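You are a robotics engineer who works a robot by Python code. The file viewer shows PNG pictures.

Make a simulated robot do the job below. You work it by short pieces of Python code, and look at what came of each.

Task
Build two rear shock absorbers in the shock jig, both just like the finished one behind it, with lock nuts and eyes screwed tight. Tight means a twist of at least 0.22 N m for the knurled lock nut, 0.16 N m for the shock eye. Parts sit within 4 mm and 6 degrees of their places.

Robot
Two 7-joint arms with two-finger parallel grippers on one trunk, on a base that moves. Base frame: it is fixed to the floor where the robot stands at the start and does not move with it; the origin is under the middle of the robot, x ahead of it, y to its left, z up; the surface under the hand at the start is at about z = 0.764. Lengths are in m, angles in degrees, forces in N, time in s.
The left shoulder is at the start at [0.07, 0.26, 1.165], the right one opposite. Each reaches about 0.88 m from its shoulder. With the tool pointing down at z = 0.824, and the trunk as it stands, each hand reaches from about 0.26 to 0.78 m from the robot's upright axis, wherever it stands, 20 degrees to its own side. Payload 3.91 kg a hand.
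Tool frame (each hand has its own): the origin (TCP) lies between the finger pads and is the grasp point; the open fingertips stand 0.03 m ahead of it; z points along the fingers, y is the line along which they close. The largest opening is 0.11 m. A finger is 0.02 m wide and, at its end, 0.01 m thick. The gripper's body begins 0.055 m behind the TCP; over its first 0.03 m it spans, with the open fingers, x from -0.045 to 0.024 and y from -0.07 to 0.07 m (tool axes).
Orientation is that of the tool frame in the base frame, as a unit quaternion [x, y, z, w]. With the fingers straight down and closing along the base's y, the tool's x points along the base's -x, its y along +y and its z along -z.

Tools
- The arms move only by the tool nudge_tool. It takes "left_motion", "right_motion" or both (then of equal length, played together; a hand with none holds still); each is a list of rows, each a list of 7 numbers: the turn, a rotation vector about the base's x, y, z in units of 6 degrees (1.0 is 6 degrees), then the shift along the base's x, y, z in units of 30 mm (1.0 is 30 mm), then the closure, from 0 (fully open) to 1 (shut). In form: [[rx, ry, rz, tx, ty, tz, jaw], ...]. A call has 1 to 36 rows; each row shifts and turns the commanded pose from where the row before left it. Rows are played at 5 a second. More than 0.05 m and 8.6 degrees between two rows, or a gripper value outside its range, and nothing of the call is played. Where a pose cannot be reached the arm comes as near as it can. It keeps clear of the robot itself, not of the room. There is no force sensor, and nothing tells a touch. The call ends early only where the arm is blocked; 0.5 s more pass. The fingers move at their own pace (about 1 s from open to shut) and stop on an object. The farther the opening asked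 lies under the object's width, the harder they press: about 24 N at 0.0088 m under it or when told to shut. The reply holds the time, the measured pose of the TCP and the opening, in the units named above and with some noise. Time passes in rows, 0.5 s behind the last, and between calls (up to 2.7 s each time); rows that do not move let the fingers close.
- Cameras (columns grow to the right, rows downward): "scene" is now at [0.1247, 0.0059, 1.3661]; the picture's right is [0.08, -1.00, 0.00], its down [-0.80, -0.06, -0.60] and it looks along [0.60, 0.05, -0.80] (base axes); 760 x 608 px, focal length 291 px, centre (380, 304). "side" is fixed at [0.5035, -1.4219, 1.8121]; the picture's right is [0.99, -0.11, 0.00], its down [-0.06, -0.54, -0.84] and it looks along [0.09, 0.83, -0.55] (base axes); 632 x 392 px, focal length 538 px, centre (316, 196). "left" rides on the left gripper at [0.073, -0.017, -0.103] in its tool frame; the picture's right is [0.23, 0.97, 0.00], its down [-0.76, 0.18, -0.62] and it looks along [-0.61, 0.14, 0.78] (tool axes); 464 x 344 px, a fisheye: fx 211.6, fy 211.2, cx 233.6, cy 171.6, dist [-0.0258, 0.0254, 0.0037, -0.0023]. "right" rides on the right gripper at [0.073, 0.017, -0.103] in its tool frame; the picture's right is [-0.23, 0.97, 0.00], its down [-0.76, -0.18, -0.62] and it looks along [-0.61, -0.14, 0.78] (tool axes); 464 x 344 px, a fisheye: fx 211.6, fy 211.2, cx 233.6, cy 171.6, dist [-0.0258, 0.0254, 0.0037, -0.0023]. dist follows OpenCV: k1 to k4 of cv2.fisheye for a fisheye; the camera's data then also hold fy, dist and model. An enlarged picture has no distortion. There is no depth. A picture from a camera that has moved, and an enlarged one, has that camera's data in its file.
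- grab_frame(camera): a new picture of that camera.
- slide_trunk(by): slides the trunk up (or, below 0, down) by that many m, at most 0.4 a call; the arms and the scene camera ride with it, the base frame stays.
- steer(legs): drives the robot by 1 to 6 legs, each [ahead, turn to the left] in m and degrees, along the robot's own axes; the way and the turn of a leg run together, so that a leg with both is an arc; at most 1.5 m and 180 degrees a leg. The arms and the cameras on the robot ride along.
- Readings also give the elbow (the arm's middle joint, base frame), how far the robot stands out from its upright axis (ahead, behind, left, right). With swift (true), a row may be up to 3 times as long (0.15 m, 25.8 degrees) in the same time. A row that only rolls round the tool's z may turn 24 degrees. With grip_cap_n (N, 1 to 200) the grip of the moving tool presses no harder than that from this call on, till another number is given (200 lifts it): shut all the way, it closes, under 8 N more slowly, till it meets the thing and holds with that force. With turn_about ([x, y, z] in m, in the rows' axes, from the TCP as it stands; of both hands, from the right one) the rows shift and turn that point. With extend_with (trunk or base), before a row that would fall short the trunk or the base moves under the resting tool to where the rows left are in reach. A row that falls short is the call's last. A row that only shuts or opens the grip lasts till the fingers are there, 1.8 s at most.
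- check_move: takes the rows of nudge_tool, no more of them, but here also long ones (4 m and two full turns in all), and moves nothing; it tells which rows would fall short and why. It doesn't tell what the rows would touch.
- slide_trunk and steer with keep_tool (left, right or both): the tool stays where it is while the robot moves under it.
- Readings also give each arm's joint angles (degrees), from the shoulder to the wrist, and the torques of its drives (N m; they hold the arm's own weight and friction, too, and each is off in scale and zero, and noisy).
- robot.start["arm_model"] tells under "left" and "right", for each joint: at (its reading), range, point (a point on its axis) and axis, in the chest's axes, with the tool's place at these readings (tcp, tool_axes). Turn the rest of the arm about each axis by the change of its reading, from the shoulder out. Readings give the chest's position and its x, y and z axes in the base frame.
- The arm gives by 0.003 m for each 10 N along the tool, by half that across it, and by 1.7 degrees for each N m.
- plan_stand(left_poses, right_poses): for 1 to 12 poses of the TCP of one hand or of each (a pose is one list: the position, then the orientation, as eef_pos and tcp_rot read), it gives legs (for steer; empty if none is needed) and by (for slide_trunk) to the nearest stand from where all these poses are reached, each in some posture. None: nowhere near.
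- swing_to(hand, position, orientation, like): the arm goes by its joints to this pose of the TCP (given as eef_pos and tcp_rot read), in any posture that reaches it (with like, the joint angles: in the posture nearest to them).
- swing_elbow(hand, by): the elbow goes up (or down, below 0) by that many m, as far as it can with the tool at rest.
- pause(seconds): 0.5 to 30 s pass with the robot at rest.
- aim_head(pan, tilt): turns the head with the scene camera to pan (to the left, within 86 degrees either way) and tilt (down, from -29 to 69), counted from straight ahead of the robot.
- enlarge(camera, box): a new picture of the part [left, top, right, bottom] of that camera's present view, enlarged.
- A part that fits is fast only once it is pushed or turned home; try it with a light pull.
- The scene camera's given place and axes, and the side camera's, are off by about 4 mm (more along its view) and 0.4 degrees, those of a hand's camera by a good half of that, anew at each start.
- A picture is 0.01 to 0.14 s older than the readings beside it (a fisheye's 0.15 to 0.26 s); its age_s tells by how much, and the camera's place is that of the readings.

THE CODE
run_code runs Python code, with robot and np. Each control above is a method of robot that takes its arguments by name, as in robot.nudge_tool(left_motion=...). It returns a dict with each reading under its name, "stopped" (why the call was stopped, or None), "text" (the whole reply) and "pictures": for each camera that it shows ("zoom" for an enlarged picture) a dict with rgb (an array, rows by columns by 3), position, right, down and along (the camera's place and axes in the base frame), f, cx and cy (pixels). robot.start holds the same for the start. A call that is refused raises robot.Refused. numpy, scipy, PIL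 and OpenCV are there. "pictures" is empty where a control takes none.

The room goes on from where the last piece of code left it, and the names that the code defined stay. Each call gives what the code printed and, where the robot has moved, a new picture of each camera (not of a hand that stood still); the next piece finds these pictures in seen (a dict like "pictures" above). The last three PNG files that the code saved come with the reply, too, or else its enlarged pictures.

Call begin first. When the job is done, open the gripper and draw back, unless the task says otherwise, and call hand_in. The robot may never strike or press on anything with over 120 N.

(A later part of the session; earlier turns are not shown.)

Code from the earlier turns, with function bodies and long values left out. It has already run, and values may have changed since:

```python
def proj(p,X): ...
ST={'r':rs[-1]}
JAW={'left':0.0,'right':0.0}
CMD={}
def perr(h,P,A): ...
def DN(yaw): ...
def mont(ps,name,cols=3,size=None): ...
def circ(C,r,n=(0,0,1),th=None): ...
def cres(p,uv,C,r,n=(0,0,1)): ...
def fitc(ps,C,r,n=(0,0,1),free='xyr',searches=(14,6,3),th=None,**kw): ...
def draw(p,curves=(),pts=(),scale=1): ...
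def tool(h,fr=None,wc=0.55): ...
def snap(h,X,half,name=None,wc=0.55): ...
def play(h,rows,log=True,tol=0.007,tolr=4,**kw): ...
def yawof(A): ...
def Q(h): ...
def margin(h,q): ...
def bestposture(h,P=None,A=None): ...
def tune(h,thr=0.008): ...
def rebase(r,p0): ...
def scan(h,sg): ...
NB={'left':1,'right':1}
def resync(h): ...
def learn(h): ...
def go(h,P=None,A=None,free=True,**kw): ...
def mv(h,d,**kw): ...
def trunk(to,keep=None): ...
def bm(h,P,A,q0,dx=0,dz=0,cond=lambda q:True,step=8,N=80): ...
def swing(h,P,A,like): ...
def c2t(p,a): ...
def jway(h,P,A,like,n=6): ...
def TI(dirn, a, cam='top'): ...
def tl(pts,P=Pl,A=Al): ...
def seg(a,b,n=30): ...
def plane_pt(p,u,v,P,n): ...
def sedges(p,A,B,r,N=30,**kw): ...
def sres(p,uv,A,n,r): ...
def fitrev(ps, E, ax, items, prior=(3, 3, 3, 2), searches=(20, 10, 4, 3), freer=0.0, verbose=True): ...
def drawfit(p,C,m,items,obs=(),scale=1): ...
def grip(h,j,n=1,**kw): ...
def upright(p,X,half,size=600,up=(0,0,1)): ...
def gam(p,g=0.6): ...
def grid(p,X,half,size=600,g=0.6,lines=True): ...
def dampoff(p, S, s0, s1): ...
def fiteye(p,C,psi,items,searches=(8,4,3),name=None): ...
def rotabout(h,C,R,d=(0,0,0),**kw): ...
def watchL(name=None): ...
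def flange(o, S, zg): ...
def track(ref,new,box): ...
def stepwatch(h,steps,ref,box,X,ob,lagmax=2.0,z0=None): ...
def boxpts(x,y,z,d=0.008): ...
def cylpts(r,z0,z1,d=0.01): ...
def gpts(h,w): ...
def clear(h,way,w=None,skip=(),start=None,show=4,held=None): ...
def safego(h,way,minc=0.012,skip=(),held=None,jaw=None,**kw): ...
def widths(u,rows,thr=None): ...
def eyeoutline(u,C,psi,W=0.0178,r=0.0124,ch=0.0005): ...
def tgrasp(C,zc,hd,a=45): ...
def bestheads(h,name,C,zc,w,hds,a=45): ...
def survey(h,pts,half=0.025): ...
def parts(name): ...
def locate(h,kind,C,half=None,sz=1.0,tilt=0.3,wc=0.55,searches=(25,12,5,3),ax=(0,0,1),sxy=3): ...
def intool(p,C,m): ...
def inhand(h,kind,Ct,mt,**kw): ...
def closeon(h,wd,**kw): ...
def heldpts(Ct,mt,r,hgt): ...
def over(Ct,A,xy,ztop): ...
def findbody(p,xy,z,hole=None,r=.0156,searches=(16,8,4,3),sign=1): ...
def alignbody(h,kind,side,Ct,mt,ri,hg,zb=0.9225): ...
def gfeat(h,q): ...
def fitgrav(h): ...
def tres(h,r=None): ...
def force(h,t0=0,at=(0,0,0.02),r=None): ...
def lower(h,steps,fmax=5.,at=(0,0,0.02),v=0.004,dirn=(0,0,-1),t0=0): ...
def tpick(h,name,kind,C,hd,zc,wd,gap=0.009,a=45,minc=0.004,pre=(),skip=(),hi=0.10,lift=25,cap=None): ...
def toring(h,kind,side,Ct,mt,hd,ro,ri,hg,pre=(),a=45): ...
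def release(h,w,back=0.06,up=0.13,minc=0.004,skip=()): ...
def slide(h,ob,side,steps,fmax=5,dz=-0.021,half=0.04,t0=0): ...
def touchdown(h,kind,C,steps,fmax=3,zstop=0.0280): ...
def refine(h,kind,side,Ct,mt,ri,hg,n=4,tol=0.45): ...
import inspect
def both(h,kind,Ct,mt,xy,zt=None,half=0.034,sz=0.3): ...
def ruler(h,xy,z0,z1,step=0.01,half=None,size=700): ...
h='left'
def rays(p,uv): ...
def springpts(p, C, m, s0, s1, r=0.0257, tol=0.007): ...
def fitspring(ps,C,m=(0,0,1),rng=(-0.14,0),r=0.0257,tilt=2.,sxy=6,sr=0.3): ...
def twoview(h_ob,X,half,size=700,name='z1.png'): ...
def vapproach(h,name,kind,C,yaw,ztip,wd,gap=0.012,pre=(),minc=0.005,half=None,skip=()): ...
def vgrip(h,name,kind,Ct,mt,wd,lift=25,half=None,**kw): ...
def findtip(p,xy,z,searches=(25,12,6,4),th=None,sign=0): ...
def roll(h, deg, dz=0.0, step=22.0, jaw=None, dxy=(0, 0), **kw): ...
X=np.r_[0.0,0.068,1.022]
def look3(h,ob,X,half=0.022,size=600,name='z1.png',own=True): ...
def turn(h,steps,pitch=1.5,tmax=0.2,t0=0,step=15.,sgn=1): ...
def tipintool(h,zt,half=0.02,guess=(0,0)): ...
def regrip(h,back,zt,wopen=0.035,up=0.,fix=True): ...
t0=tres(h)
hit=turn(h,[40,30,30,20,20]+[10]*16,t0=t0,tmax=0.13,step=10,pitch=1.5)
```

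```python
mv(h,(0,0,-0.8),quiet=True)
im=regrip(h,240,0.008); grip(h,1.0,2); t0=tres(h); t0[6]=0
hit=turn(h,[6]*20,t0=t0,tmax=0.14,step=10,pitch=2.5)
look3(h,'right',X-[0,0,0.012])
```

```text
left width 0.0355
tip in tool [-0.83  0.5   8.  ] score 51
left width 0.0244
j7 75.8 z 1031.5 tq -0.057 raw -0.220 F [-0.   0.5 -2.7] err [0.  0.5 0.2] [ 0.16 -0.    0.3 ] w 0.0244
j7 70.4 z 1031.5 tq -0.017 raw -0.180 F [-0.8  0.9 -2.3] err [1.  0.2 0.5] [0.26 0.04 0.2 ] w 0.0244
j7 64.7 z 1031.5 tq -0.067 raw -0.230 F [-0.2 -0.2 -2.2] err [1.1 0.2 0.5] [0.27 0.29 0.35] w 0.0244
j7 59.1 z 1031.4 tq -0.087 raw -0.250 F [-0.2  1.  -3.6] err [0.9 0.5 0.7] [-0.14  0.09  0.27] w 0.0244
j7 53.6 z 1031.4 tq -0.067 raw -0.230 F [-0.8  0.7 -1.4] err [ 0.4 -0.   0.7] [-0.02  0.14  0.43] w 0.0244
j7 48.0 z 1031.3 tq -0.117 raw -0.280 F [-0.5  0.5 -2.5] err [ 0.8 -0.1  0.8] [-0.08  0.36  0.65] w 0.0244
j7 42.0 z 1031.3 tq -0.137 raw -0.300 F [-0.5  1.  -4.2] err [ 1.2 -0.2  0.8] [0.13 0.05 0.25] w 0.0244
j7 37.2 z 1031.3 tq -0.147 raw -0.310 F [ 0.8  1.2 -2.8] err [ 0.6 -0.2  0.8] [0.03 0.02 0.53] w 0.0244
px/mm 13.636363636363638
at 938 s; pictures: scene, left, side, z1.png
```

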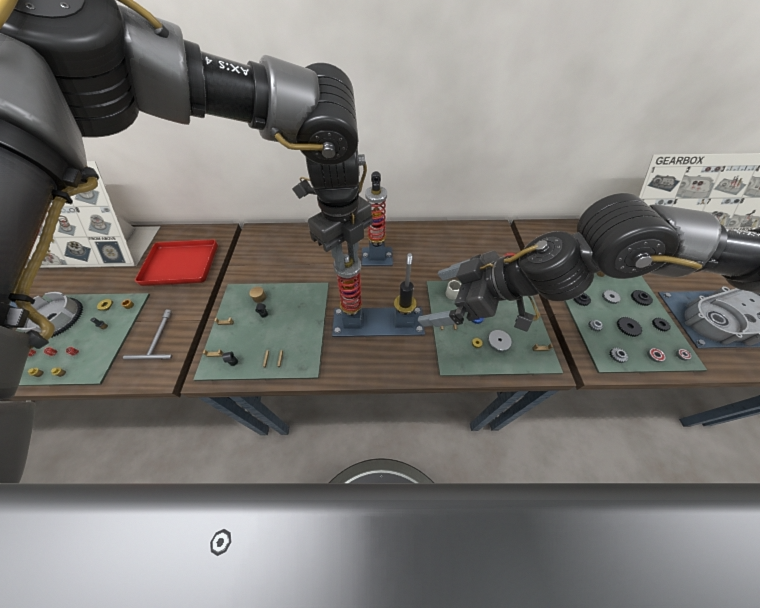

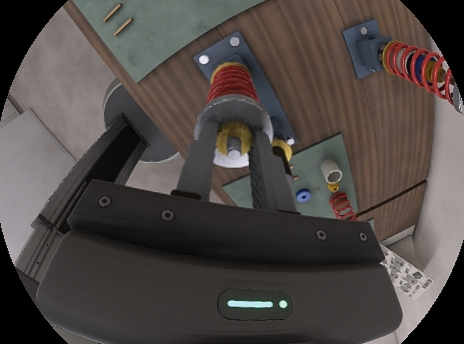

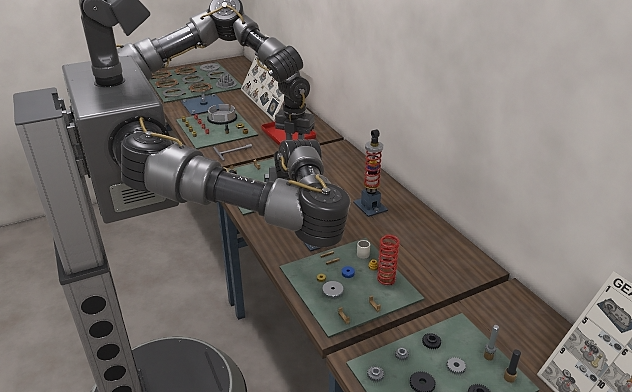

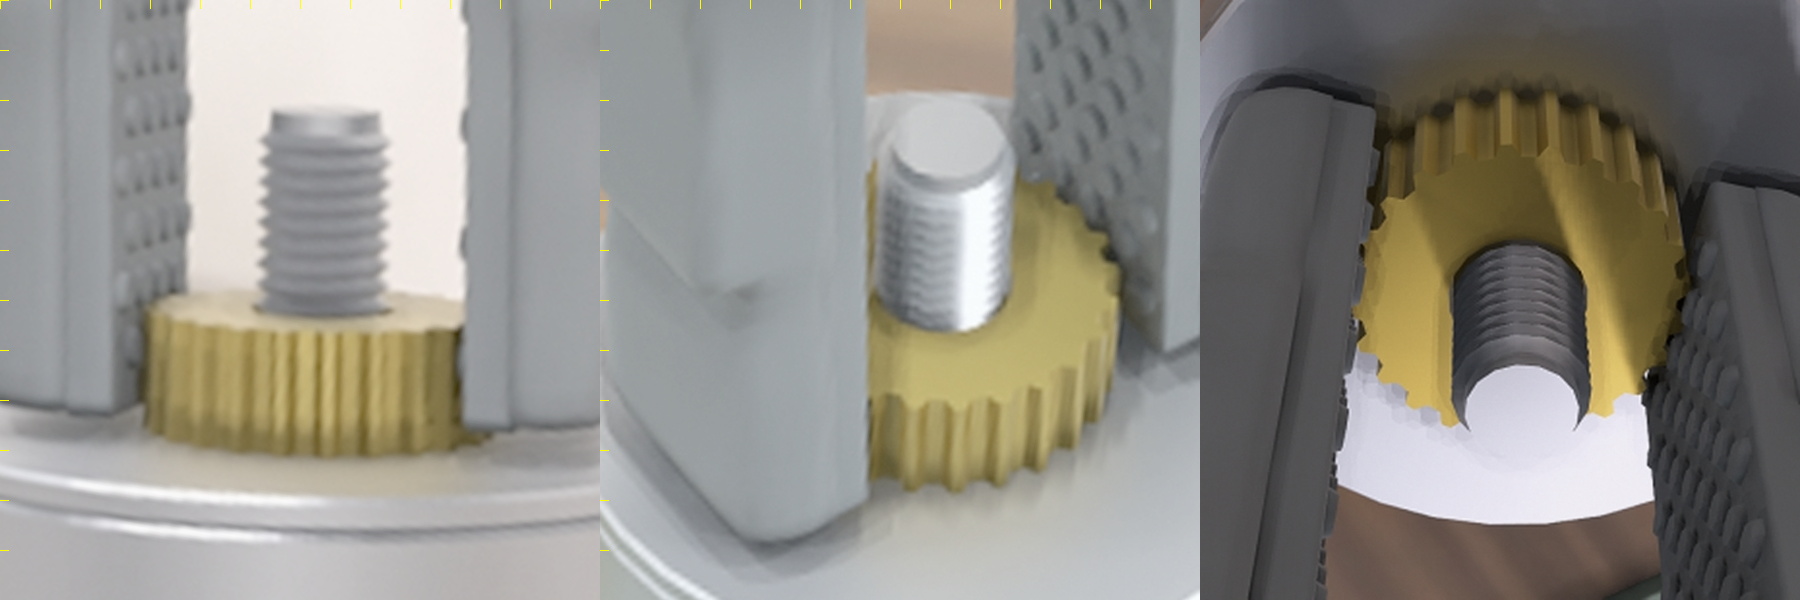

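```python
def tq7(h,n=4):
    return np.mean([tres(h,play(h,[[0]*6+[JAW[h]]],log=False))[6] for _ in range(n)])
def tighten(h,target,step=6,nmax=20,pitch=1.5,zero=0.):
    for k in range(nmax):
        roll(h,-step,dz=-pitch*step/360,log=False); a=tres(h)[6]; b=tq7(h,2); tq=(a+2*b)/3-zero
        print('j7 %.1f tq %.3f (first %.3f) yawerr %.2f F %s w %.4f'%(Q(h)[6],tq,a-zero,perr(h,*CMD[h])[1][2],force(h,t0).round(1),ST['r'][h+'_grip_width']))
        if abs(tq)>target: return True
    return False
tighten(h,0.34,nmax=16)
look3(h,'right',X-[0,0,0.012])
```

```text
j7 31.3 tq -0.147 (first -0.147) yawerr 0.51 F [-0.4  0.9 -2. ] w 0.0246
j7 25.8 tq -0.147 (first -0.187) yawerr 0.47 F [ 0.   0.7 -2.4] w 0.0246
j7 19.8 tq -0.174 (first -0.207) yawerr 0.20 F [-0.2  1.2 -2.1] w 0.0246
j7 14.5 tq -0.167 (first -0.197) yawerr 0.54 F [ 0.1  0.2 -2.3] w 0.0246
j7 8.4 tq -0.150 (first -0.177) yawerr 0.27 F [-0.3  0.7 -2. ] w 0.0244
j7 3.0 tq -0.007 (first 0.013) yawerr 0.21 F [ 0.2  0.2 -1.9] w 0.0248
j7 -2.3 tq -0.040 (first -0.067) yawerr 0.01 F [ 0.2  0.2 -1.7] w 0.0249
j7 -7.9 tq 0.006 (first -0.027) yawerr 0.09 F [ 0.3 -0.4 -1.5] w 0.0248
j7 -13.1 tq -0.084 (first -0.097) yawerr 0.32 F [ 1.   0.5 -0.7] w 0.0245
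j7 -18.7 tq -0.184 (first -0.157) yawerr 0.23 F [ 1.1  0.6 -1.5] w 0.0246
j7 -26.2 tq -0.114 (first -0.117) yawerr 0.51 F [ 0.4  0.2 -1. ] w 0.0250
j7 -31.9 tq -0.057 (first -0.077) yawerr 0.31 F [0.3 0.4 1.1] w 0.0250
j7 -37.4 tq -0.044 (first -0.047) yawerr 0.21 F [0.4 0.4 3.6] w 0.0246
j7 -43.5 tq -0.034 (first -0.067) yawerr 0.16 F [ 0.5 -0.2  0.5] w 0.0245
j7 -49.1 tq -0.164 (first -0.177) yawerr 0.32 F [0.3 0.4 1.2] w 0.0245
j7 -56.4 tq -0.124 (first -0.107) yawerr 0.03 F [0.3 0.3 0.7] w 0.0250
px/mm 13.636363636363638
at 957 s; pictures: scene, left, side, z1.png
```

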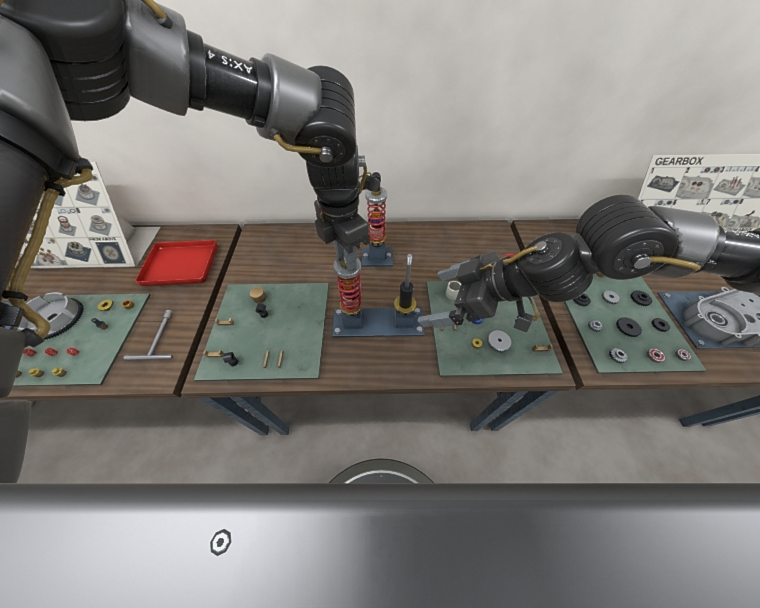

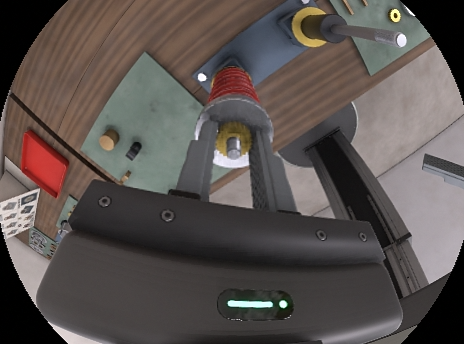

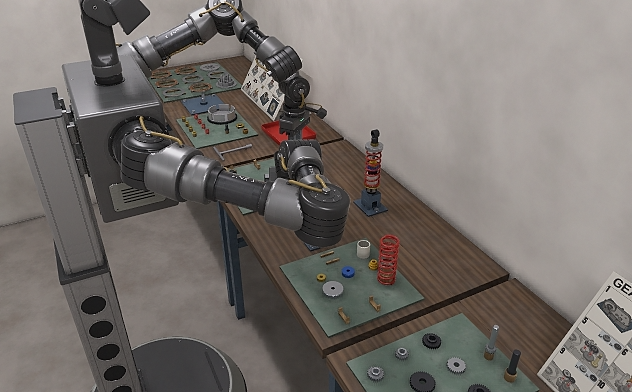

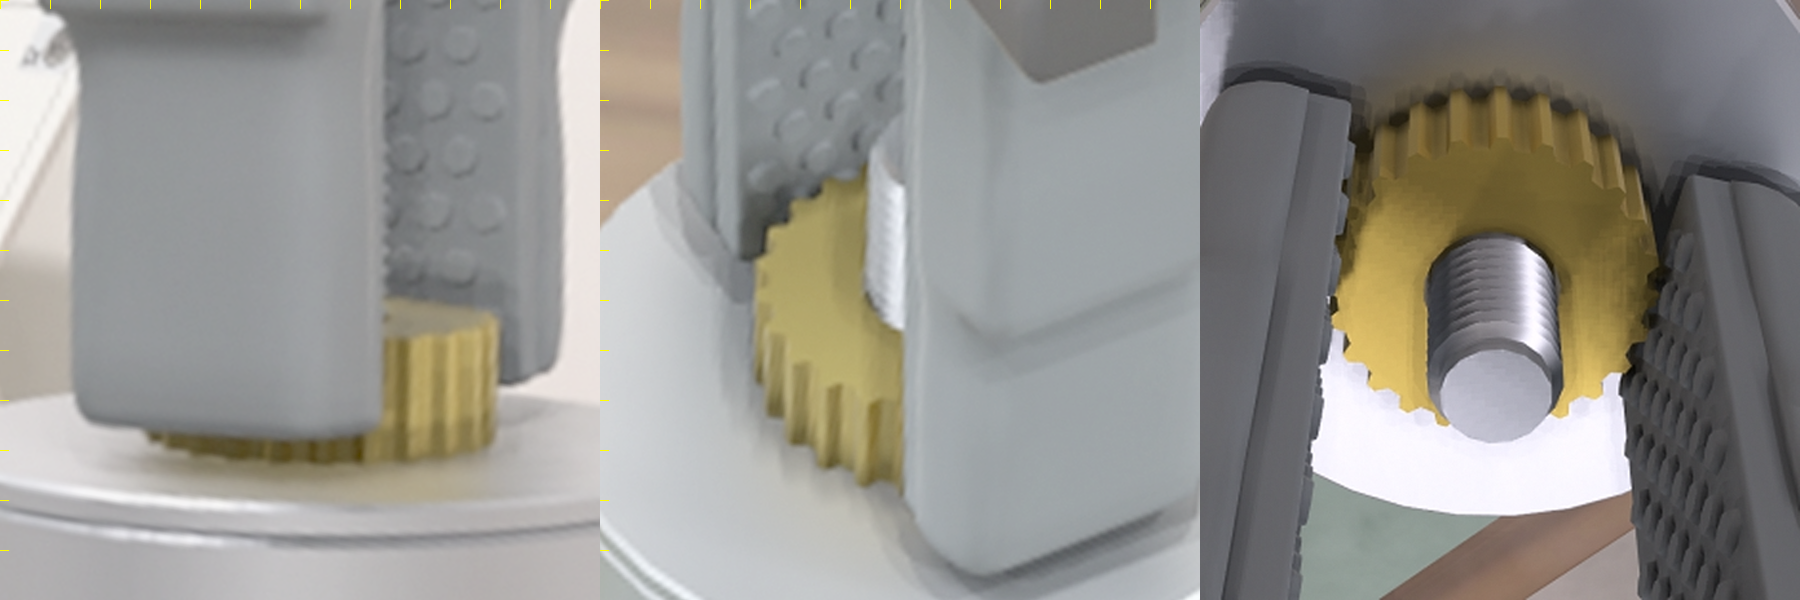

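```python
import linecache
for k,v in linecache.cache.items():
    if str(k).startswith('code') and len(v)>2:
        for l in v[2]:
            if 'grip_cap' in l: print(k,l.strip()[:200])
print(ST['r']['text'])
r=grip(h,1.0,2,grip_cap_n=200); print(r['text'])
```

```text
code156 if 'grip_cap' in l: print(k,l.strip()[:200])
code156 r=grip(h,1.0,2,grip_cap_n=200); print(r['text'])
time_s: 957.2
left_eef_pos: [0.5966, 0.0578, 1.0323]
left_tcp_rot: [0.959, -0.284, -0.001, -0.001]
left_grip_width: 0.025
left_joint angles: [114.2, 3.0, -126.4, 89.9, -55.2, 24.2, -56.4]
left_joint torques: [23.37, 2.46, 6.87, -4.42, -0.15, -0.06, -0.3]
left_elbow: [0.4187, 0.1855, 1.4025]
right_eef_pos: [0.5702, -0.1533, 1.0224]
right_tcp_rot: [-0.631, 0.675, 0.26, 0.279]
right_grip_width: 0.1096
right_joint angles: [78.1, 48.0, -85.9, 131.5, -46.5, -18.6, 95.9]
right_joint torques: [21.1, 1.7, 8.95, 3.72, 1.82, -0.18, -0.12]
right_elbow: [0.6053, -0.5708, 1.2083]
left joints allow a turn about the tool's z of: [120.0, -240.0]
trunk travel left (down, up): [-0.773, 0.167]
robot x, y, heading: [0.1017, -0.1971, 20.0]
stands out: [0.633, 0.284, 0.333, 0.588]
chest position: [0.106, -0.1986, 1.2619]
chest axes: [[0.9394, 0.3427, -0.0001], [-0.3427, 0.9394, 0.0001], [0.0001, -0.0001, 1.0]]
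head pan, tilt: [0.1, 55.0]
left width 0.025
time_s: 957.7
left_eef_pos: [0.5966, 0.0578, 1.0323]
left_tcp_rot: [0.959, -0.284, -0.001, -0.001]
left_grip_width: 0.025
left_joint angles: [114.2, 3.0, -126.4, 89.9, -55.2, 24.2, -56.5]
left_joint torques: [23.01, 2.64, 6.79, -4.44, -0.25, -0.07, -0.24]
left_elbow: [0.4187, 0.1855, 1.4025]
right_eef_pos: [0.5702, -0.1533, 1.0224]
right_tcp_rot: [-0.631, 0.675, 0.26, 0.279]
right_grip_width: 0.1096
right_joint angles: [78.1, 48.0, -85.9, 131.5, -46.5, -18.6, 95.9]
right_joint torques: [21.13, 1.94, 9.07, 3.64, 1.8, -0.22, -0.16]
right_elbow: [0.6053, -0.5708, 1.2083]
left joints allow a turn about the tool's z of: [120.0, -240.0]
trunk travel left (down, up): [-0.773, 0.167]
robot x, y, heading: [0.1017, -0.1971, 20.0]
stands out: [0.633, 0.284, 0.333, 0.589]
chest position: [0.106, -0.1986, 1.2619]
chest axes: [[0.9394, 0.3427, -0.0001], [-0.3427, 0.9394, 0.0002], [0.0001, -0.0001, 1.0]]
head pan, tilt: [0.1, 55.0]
at 958 s; pictures: scene, side
```

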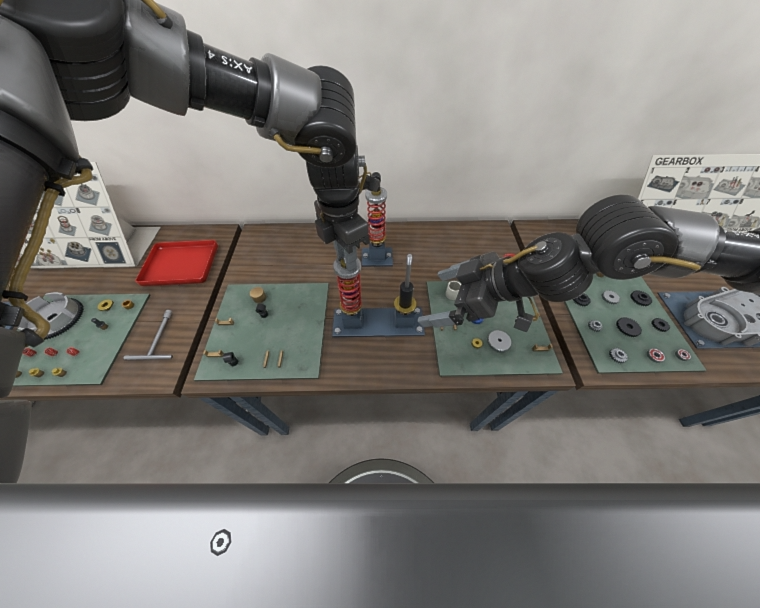

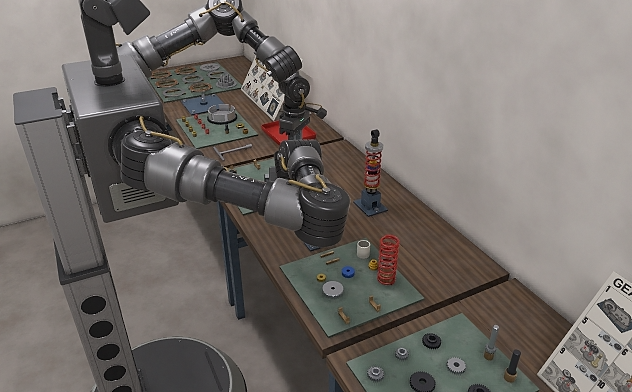

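```python
from scipy.ndimage import map_coordinates
def nutphase(h,zt=0.0075,dn=0.0147):
    P,A=tool(h); X=P+A@np.array([0,0,zt+dn*0.6]); p=snap(h,X,0.02); P,A=p['tool']
    # nut centre from the near rim of its hole and tip
    best=None
    for sg in (-1,1):
        x,e,E=fitc(p,P+A@np.array([0,0,zt]),.00398,free='xy',searches=(24,12,6,4),sign=sg); sc=np.sum(abs(cres(p,E[0],x[:3],x[3],(0,0,1)))<0.15)
        if best is None or sc>best[0]: best=(sc,x)
    C=best[1][:3]-[0,0,dn]; im=p['rgb'].astype(float); g=(im[...,0]-im[...,2])/(im.sum(2)+10)
    v=np.array(p['position'])-C; a0=np.arctan2(v[1],v[0]); out=[]
    for sg in (1,-1):
        th=a0+sg*np.radians(np.arange(105,150,0.25)); X=C+0.0124*np.c_[np.cos(th),np.sin(th),0*th]; uv=proj(p,X)-0.5
        s=map_coordinates(g,[uv[:,1],uv[:,0]],order=1); s=s-s.mean(); z=(s*np.exp(1j*24*th)).mean(); out.append(z)
    z=out[0]/abs(out[0])+out[1]/abs(out[1]); ph=np.degrees(np.angle(z))/24%15
    print('tooth phase %.2f (sides %s, amp %s) score %d'%(ph,(np.degrees(np.angle(out))/24%15).round(2),np.abs(out).round(3),best[0]))
    th=np.radians(ph+15*np.arange(24)); return ph,draw(p,[C+0.013*np.c_[np.cos(th),np.sin(th),0*th],circ(best[1][:3],.004)])
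r=grip(h,1.0,2,grip_cap_n=60); r=grip(h,1.0,2,grip_cap_n=200)
grip(h,1-0.035/0.11); print('open tq',tq7(h))
a0,i0=nutphase(h); roll(h,25,log=False); a1,i1=nutphase(h)
mont([i0,i1],'z1.png',2,800)
```

```text
left width 0.025
left width 0.025
left width 0.0347
open tq 0.005551853170842926
tooth phase 0.19 (sides [ 1.11 14.27], amp [0.026 0.068]) score 45
tooth phase 6.32 (sides [6.66 5.98], amp [0.041 0.059]) score 38
at 961 s; pictures: scene, left, side, z1.png
```

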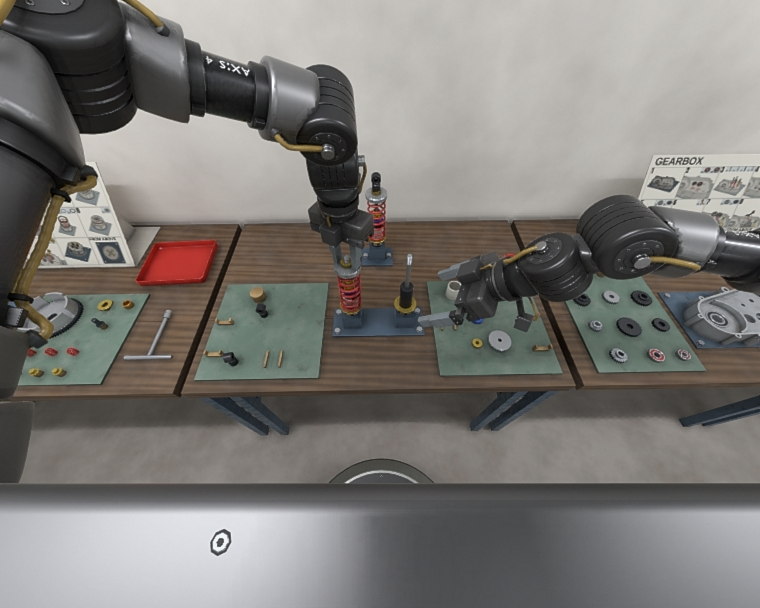

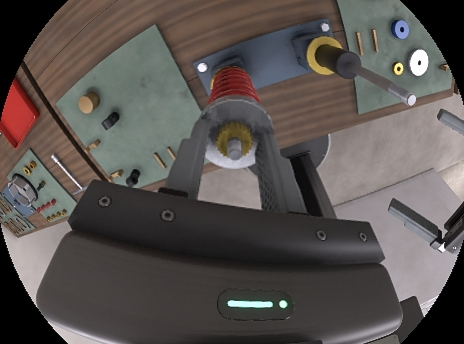

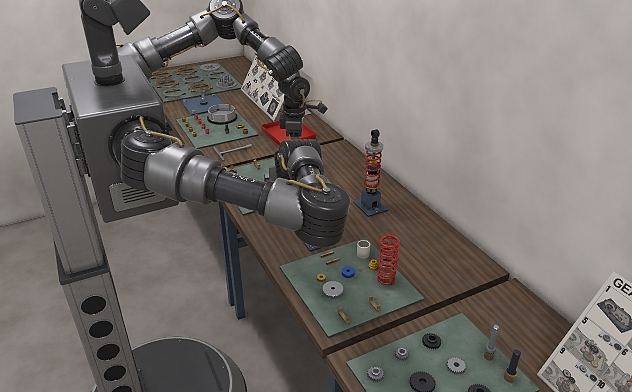

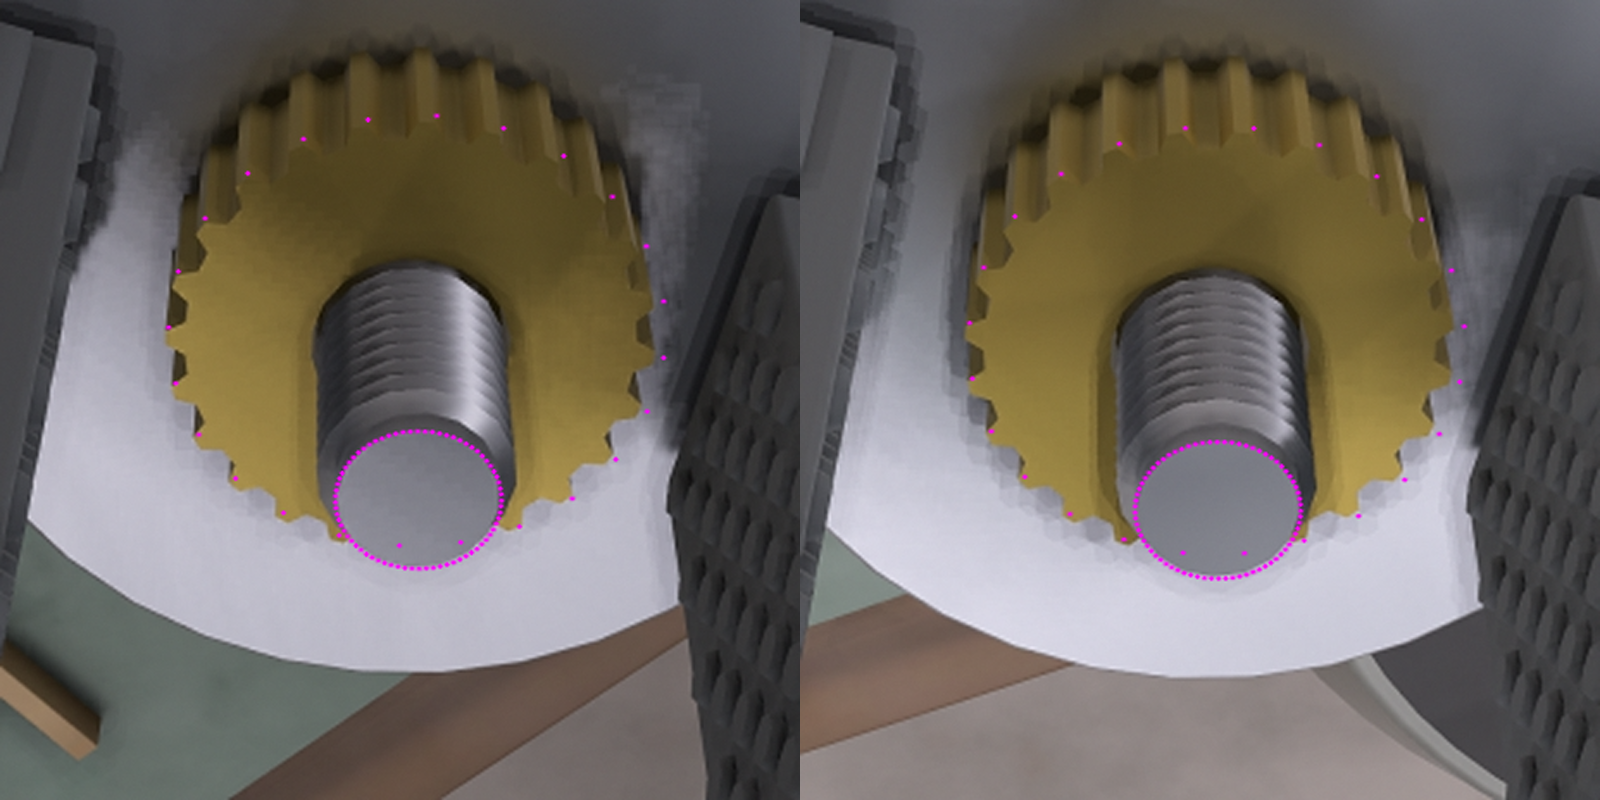

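```python
def rest(h,n=2): return play(h,[[0]*6+[JAW[h]]]*n,log=False)
rest(h); a1,i1=nutphase(h); print(yawof(CMD[h][1]))
def burst(h,deg,step,zt=0.0075,wopen=0.035,pitch=0.,back=None):
    grip(h,1.0,2); w0=ST['r'][h+'_grip_width']; z0=tq7(h,1)
    roll(h,-deg,step=step,dz=-pitch*deg/360,log=False); r=ST['r']; print('closed tq %.3f; after %g deg at %g/row: tq %.3f yawerr %.2f w %.4f -> %.4f'%(z0,deg,step,tres(h)[6],perr(h,*CMD[h])[1][2],w0,r[h+'_grip_width']))
    grip(h,1-wopen/0.11); roll(h,deg if back is None else back,log=False); rest(h); return nutphase(h,zt)
a2,i2=burst(h,12,12)
a3,i3=burst(h,12,12)
```

```text
tooth phase 14.89 (sides [ 0.07 14.71], amp [0.041 0.044]) score 37
-29.026875639589296
left width 0.0254
closed tq 0.003; after 12 deg at 12/row: tq -0.027 yawerr 0.22 w 0.0254 -> 0.0245
left width 0.0344
tooth phase 0.12 (sides [ 0.3  14.95], amp [0.034 0.053]) score 38
left width 0.0253
closed tq 0.013; after 12 deg at 12/row: tq -0.027 yawerr 0.10 w 0.0253 -> 0.0247
left width 0.0343
tooth phase 0.28 (sides [ 0.83 14.74], amp [0.028 0.065]) score 30
at 970 s; pictures: scene, side, 1945_zoom.png, 1953_zoom.png, 1961_zoom.png
```

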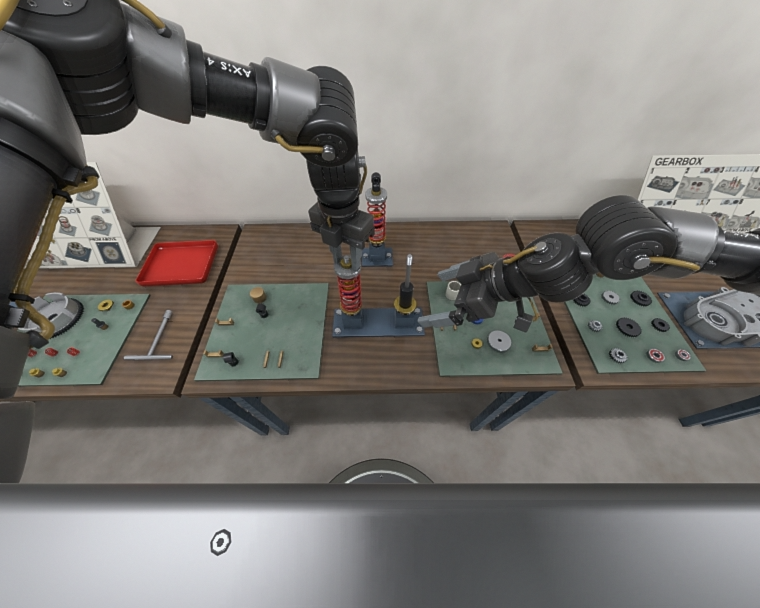

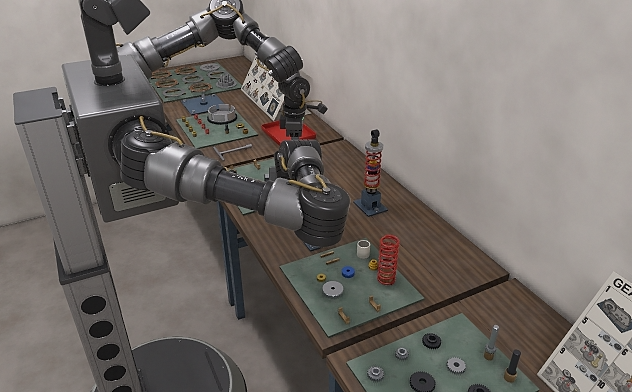

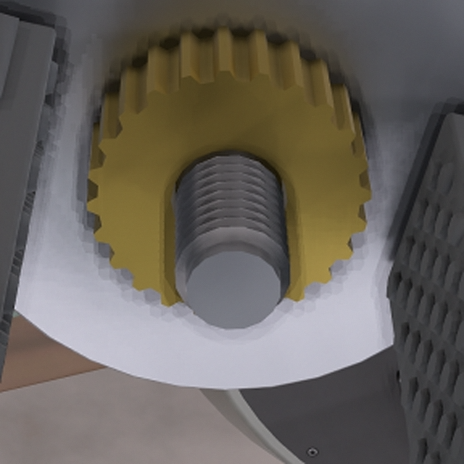

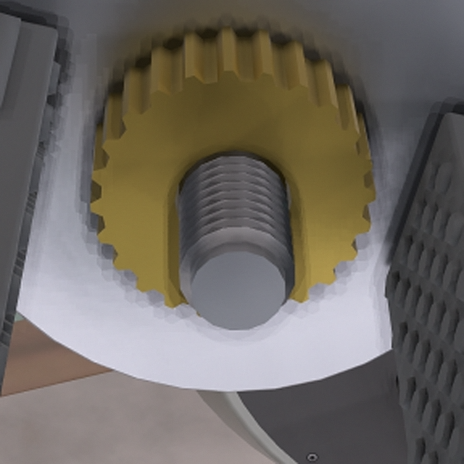

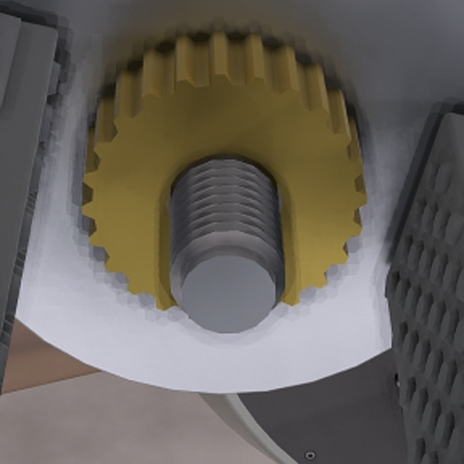

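```python
roll(h,-12,log=False); rest(h); grip(h,1.0,2); L=[]
for k in range(26):
    roll(h,-1,log=False); r=ST['r']; L.append((yawof(CMD[h][1]),tres(h)[6],perr(h,*CMD[h])[1][2],r[h+'_grip_width']*1000))
print(np.array(L).round(2))
grip(h,1-0.035/0.11); roll(h,38,log=False); rest(h); a4,i4=nutphase(h)
```

```text
left width 0.0243
[[-42.03  -0.04   0.29  24.3 ]
 [-43.03  -0.04   0.24  24.3 ]
 [-44.03  -0.09   0.18  24.3 ]
 [-45.03  -0.1    0.6   24.4 ]
 [-46.03  -0.16   0.43  24.5 ]
 [-47.03  -0.19   0.37  24.5 ]
 [-48.03  -0.19   0.43  24.5 ]
 [-49.03  -0.21   0.73  24.5 ]
 [-50.03  -0.19   0.68  24.5 ]
 [-51.03  -0.19   0.59  24.6 ]
 [-52.03  -0.15   0.43  24.6 ]
 [-53.03  -0.16   0.34  24.7 ]
 [-54.03  -0.18   0.4   24.9 ]
 [-55.03  -0.16   0.56  24.9 ]
 [-56.03  -0.15   0.59  25.  ]
 [-57.03  -0.16   0.64  25.  ]
 [-58.03  -0.17   0.41  25.  ]
 [-59.03  -0.12   0.36  24.8 ]
 [-60.03  -0.13   0.49  24.8 ]
 [-61.03  -0.11   0.26  24.8 ]
 [-62.03  -0.12   0.53  24.8 ]
 [-63.03  -0.1    0.3   24.8 ]
 [-64.03  -0.05   0.47  24.8 ]
 [-65.03  -0.04   0.59  24.8 ]
 [-66.03  -0.06   0.25  24.8 ]
 [-67.03  -0.05   0.38  25.1 ]]
left width 0.035
tooth phase 12.06 (sides [12.59 11.53], amp [0.045 0.033]) score 41
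at 987 s; pictures: scene, side, 1996_zoom.png
```

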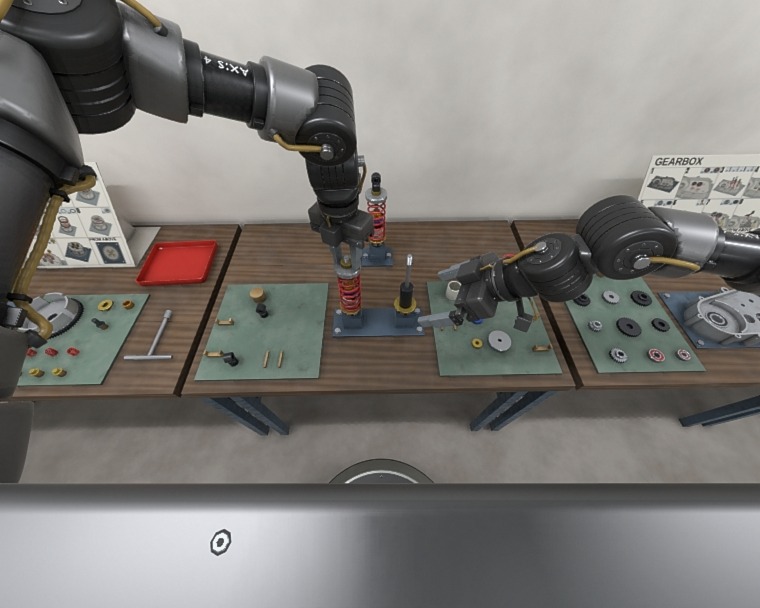

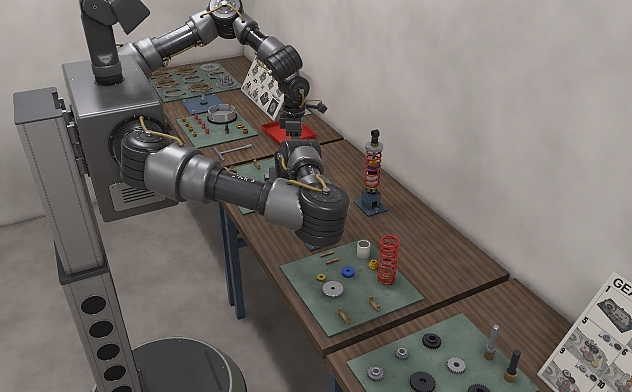

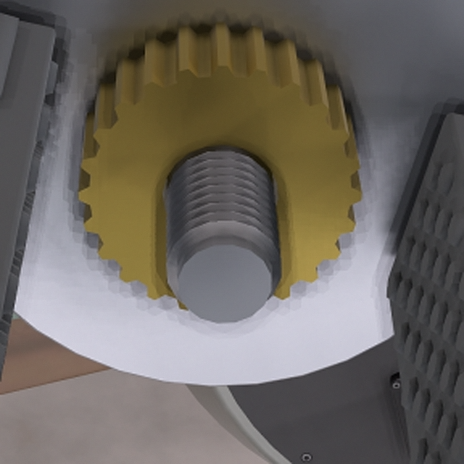

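```python
roll(h,-16,log=False); mv(h,(0,0,4),quiet=True); rest(h); grip(h,1.0,2); t0=np.mean([tres(h,rest(h,1)) for _ in range(3)],0)
Xn=np.r_[0.0,0.069,1.008]; ims=[grid(snap('right',Xn,0.03),Xn,0.022,440)]
for k in range(9):
    mv(h,(0,0,-1),quiet=True); F=force(h,t0); F2=force(h,t0,r=rest(h,2)); print(k+1,F.round(1),F2.round(1),perr(h,*CMD[h])[0].round(1),ST['r'][h+'_grip_width'])
    if k in (2,5,8) or F[2]>20: ims.append(grid(snap('right',Xn,0.03),Xn,0.022,440))
    if F[2]>20: break
mv(h,(0,0,(k+1)-4),quiet=True); grip(h,1-0.035/0.11)
mont(ims,'z1.png',4)
```

```text
left width 0.0245
1 [ 0.3  0.1 -0.1] [0.  0.1 0.1] [ 0.8 -0.4  2.2] 0.0245
2 [0.4 0.3 4.8] [0.2 0.6 4.7] [ 0.3 -0.4  3.2] 0.0245
3 [0.2 0.3 6.8] [-0.   0.7  7.4] [-0.5  0.8  4.7] 0.0245
4 [0.2 0.8 9.3] [-0.3  0.9  9.6] [-0.5  0.7  5.7] 0.0245
5 [ 0.  -0.8 11.4] [ 0.1 -0.6 11.5] [-0.6  0.8  6.6] 0.0245
SHORT left None (array([-0.6135,  0.703 ,  7.6488]), array([-0.3206, -0.3462,  0.0136]))
time_s: 998.7
left_eef_pos: [0.5958, 0.0577, 1.0365]
left_tcp_rot: [0.978, -0.208, 0.004, 0.001]
left_grip_width: 0.0245
left_joint angles: [113.1, 4.1, -123.9, 89.7, -57.7, 23.1, -48.7]
left_joint torques: [18.37, 2.27, 4.04, -3.09, -0.41, 0.05, -0.16]
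left_elbow: [0.4189, 0.1931, 1.3976]
right_eef_pos: [0.5692, -0.1549, 1.0219]
right_tcp_rot: [-0.631, 0.676, 0.26, 0.279]
right_grip_width: 0.1096
right_joint angles: [78.0, 48.0, -86.0, 131.5, -46.4, -18.7, 95.7]
right_joint torques: [20.47, 2.14, 9.35, 3.91, 1.82, -0.27, -0.1]
right_elbow: [0.6037, -0.5747, 1.2089]
left joints allow a turn about the tool's z of: [130.0, -230.0]
trunk travel left (down, up): [-0.773, 0.167]
robot x, y, heading: [0.1017, -0.1971, 20.0]
stands out: [0.639, 0.284, 0.334, 0.589]
chest position: [0.1052, -0.1996, 1.2642]
chest axes: [[0.9394, 0.3427, 0.0009], [-0.3427, 0.9394, 0.0003], [-0.0007, -0.0006, 1.0]]
head pan, tilt: [0.1, 55.0]
Traceback (most recent call last):
  File "code35", line 12, in mv
    def mv(h,d,**kw): return go(h,CMD[h][0]+np.array(d)/1000.,free=False,**kw)
                             ~~^^^^^^^^^^^^^^^^^^^^^^^^^^^^^^^^^^^^^^^^^^^^^^^
  File "code35", line 9, in go
    r=_go(h,P,A,**kw)
  File "code13", line 31, in go
    r=play(h,rows,**kw)
  File "code21", line 15, in play
    print('SHORT',h,r['stopped'],e); print(r['text']); resync(h); raise Short()
                                                                  ^^^^^^^^^^^^^
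Short
at 999 s; pictures: scene, left, side, 2006_zoom.png, 2014_zoom.png
```

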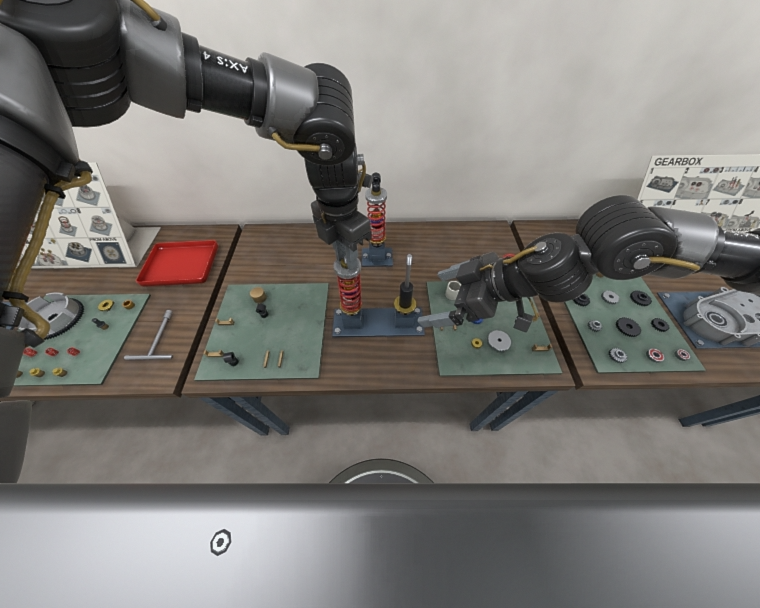

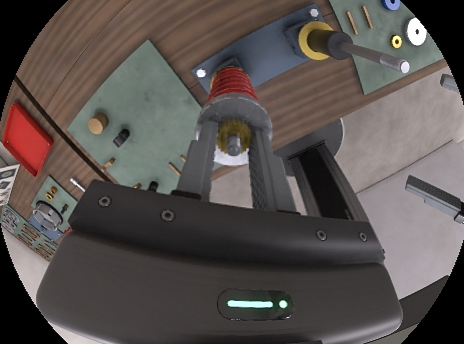

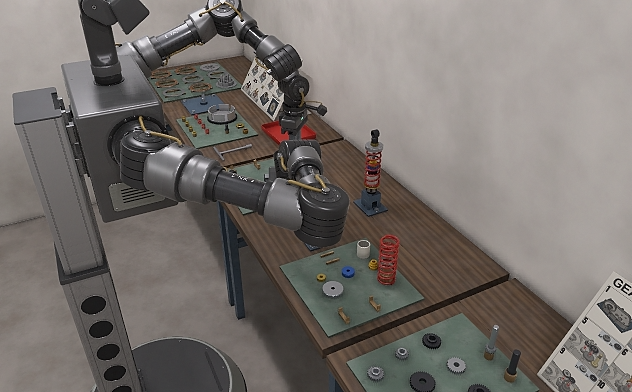

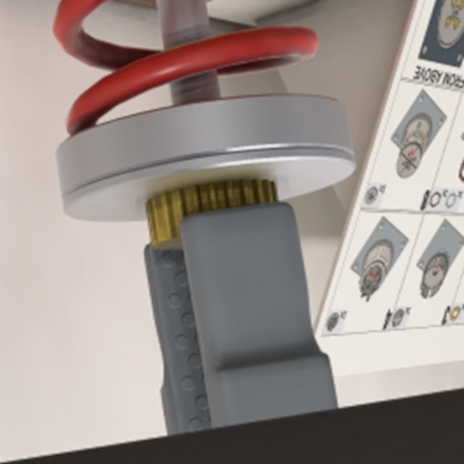

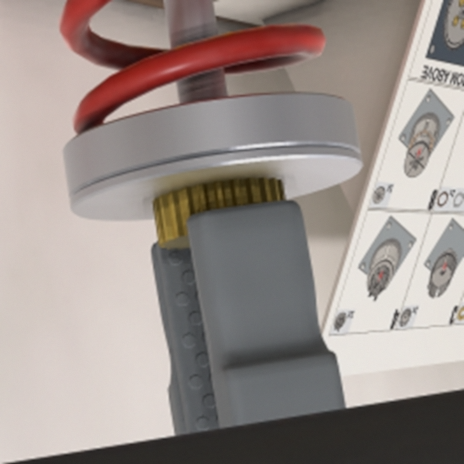

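```python
r=rest(h,1); print(CMD[h][0]*1000,yawof(CMD[h][1]),perr(h,*CMD[h]),force(h,t0),JAW[h])
```

```text
[   0.2354   68.1416 1036.5   ] -45.01348558151321 (array([0., 0., 0.]), array([-0.0337,  0.1585, -0.0006])) [-0.184  -0.6807 13.9717] 1.0
at 999 s; pictures: scene, side
```

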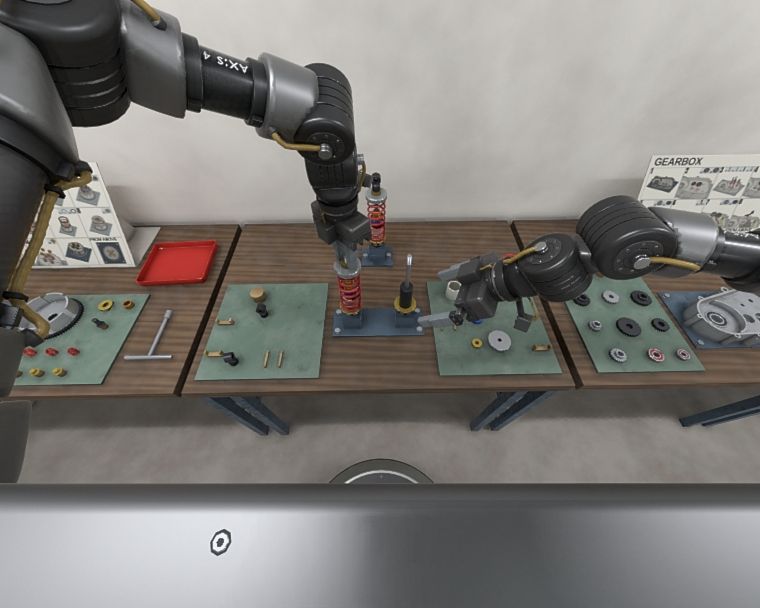

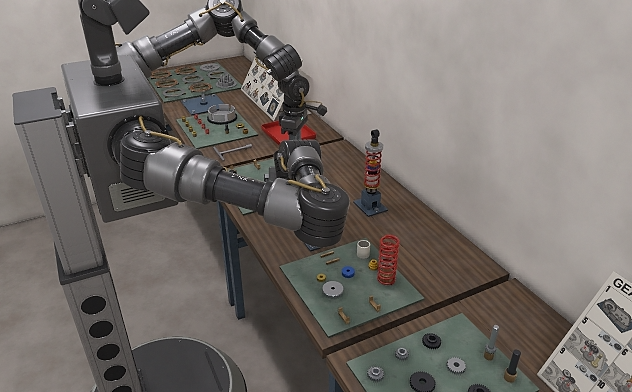

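```python
CMD[h]=(CMD[h][0]-np.array([-0.6135,0.703,7.6488])/1000,DN(-45.027)); 
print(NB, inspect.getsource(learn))
n=6; ims=ims[:1]
for k in range(6):
    mv(h,(0,0,-1),quiet=True,tol=0.02,log=False); n+=1; F=force(h,t0); print(n,F.round(1),perr(h,*CMD[h])[0].round(1),ST['r'][h+'_grip_width'],ST['r']['stopped'])
    if k in (1,3,5) or F[2]>24: ims.append(grid(snap('right',Xn,0.03),Xn,0.022,440))
    if F[2]>24: break
e=perr(h,*CMD[h])[0]
mv(h,(0,0,min(n,e[2]-1)),quiet=True,tol=0.02,log=False,v=0.004); print(force(h,t0),perr(h,*CMD[h])); grip(h,1-0.035/0.11); print(CMD[h][0]*1000)
mont(ims,'z1.png',4)
```

```text
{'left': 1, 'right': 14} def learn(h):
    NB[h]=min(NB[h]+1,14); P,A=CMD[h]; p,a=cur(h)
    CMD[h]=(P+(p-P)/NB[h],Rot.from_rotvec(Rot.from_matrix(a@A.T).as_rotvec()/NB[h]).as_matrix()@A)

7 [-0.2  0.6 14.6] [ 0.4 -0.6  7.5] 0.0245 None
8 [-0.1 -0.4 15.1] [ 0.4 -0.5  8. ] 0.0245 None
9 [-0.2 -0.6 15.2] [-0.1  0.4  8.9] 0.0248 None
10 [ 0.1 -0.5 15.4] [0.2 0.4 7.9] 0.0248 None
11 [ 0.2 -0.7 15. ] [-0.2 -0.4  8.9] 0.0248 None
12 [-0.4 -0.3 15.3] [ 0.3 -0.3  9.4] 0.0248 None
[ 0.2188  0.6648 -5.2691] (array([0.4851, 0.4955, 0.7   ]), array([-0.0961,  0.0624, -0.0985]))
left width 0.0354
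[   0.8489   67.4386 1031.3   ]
at 1007 s; pictures: scene, left, side, z1.png
```

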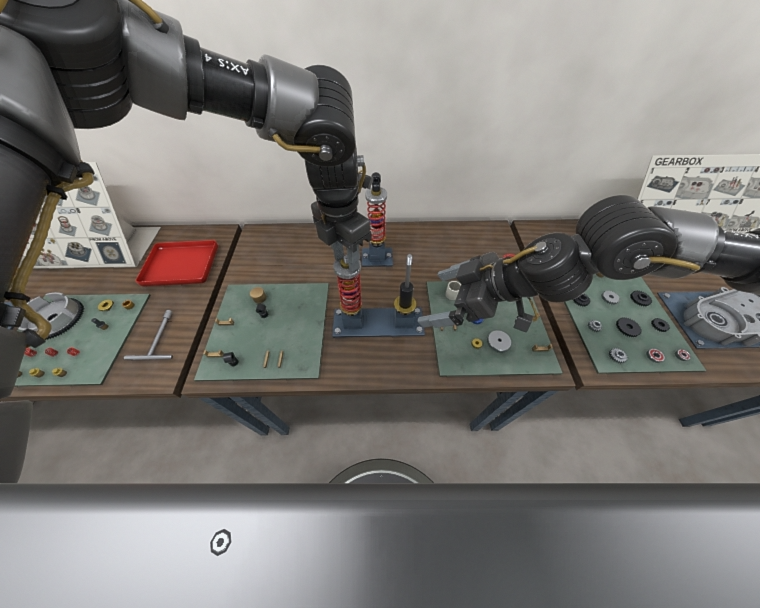

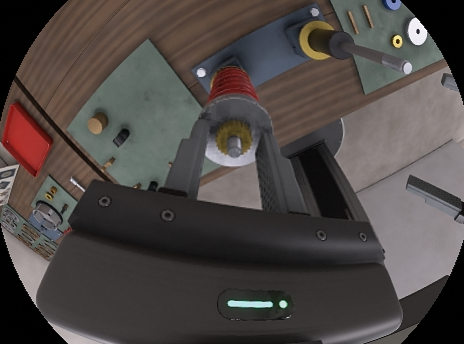

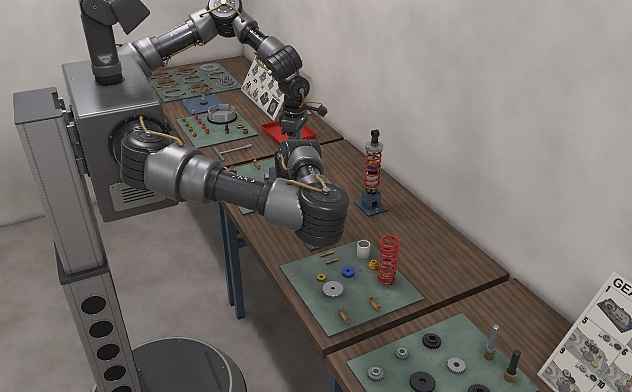

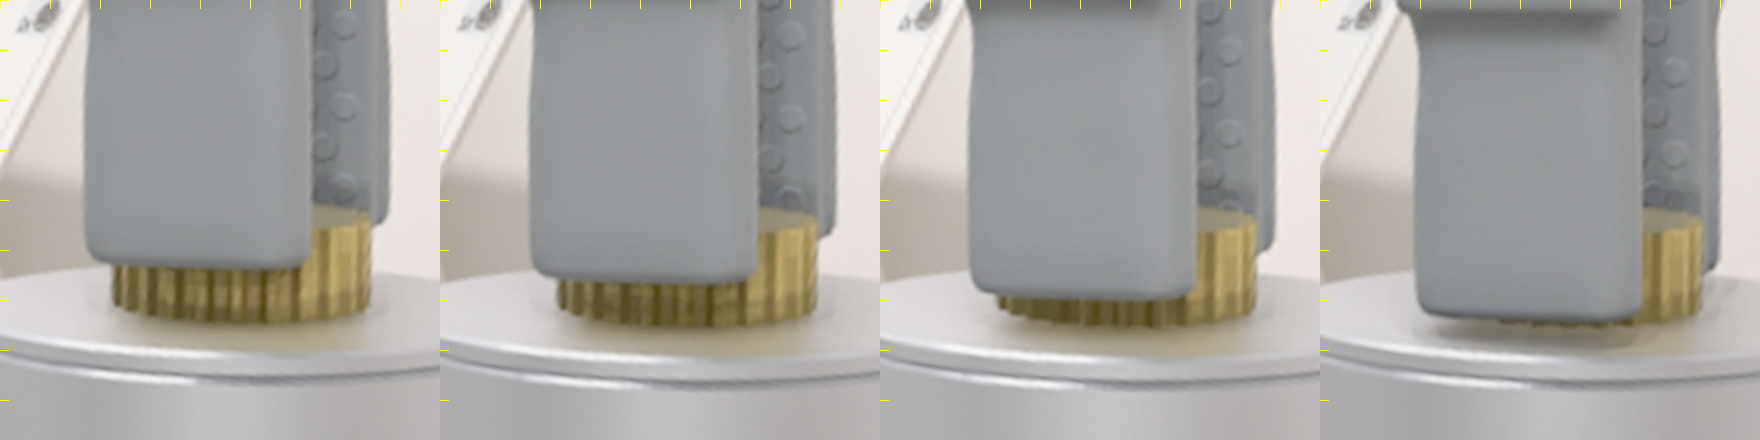

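```python
NB[h]=6
mv(h,(0,0,0.8),quiet=True); roll(h,16,log=False); rest(h); a5,i5=nutphase(h)
for deg,st in ((72,24),(72,24),(60,4)):
    roll(h,-12,log=False); rest(h,1); a,i=burst(h,deg,st,back=deg+12)
mont([i5,i],'z1.png',2,600)
```

```text
tooth phase 12.82 (sides [13.44 12.2 ], amp [0.063 0.029]) score 38
left width 0.0244
closed tq 0.013; after 72 deg at 24/row: tq -0.067 yawerr -0.24 w 0.0244 -> 0.0247
left width 0.0354
tooth phase 5.52 (sides [5.84 5.21], amp [0.057 0.034]) score 35
left width 0.0253
closed tq -0.007; after 72 deg at 24/row: tq -0.077 yawerr 0.08 w 0.0253 -> 0.0242
left width 0.0356
tooth phase 5.66 (sides [6.11 5.2 ], amp [0.064 0.039]) score 34
left width 0.0252
closed tq -0.007; after 60 deg at 4/row: tq -0.127 yawerr 0.33 w 0.0252 -> 0.0252
left width 0.035
tooth phase 4.82 (sides [5.12 4.51], amp [0.063 0.043]) score 37
at 1029 s; pictures: scene, left, side, z1.png
```

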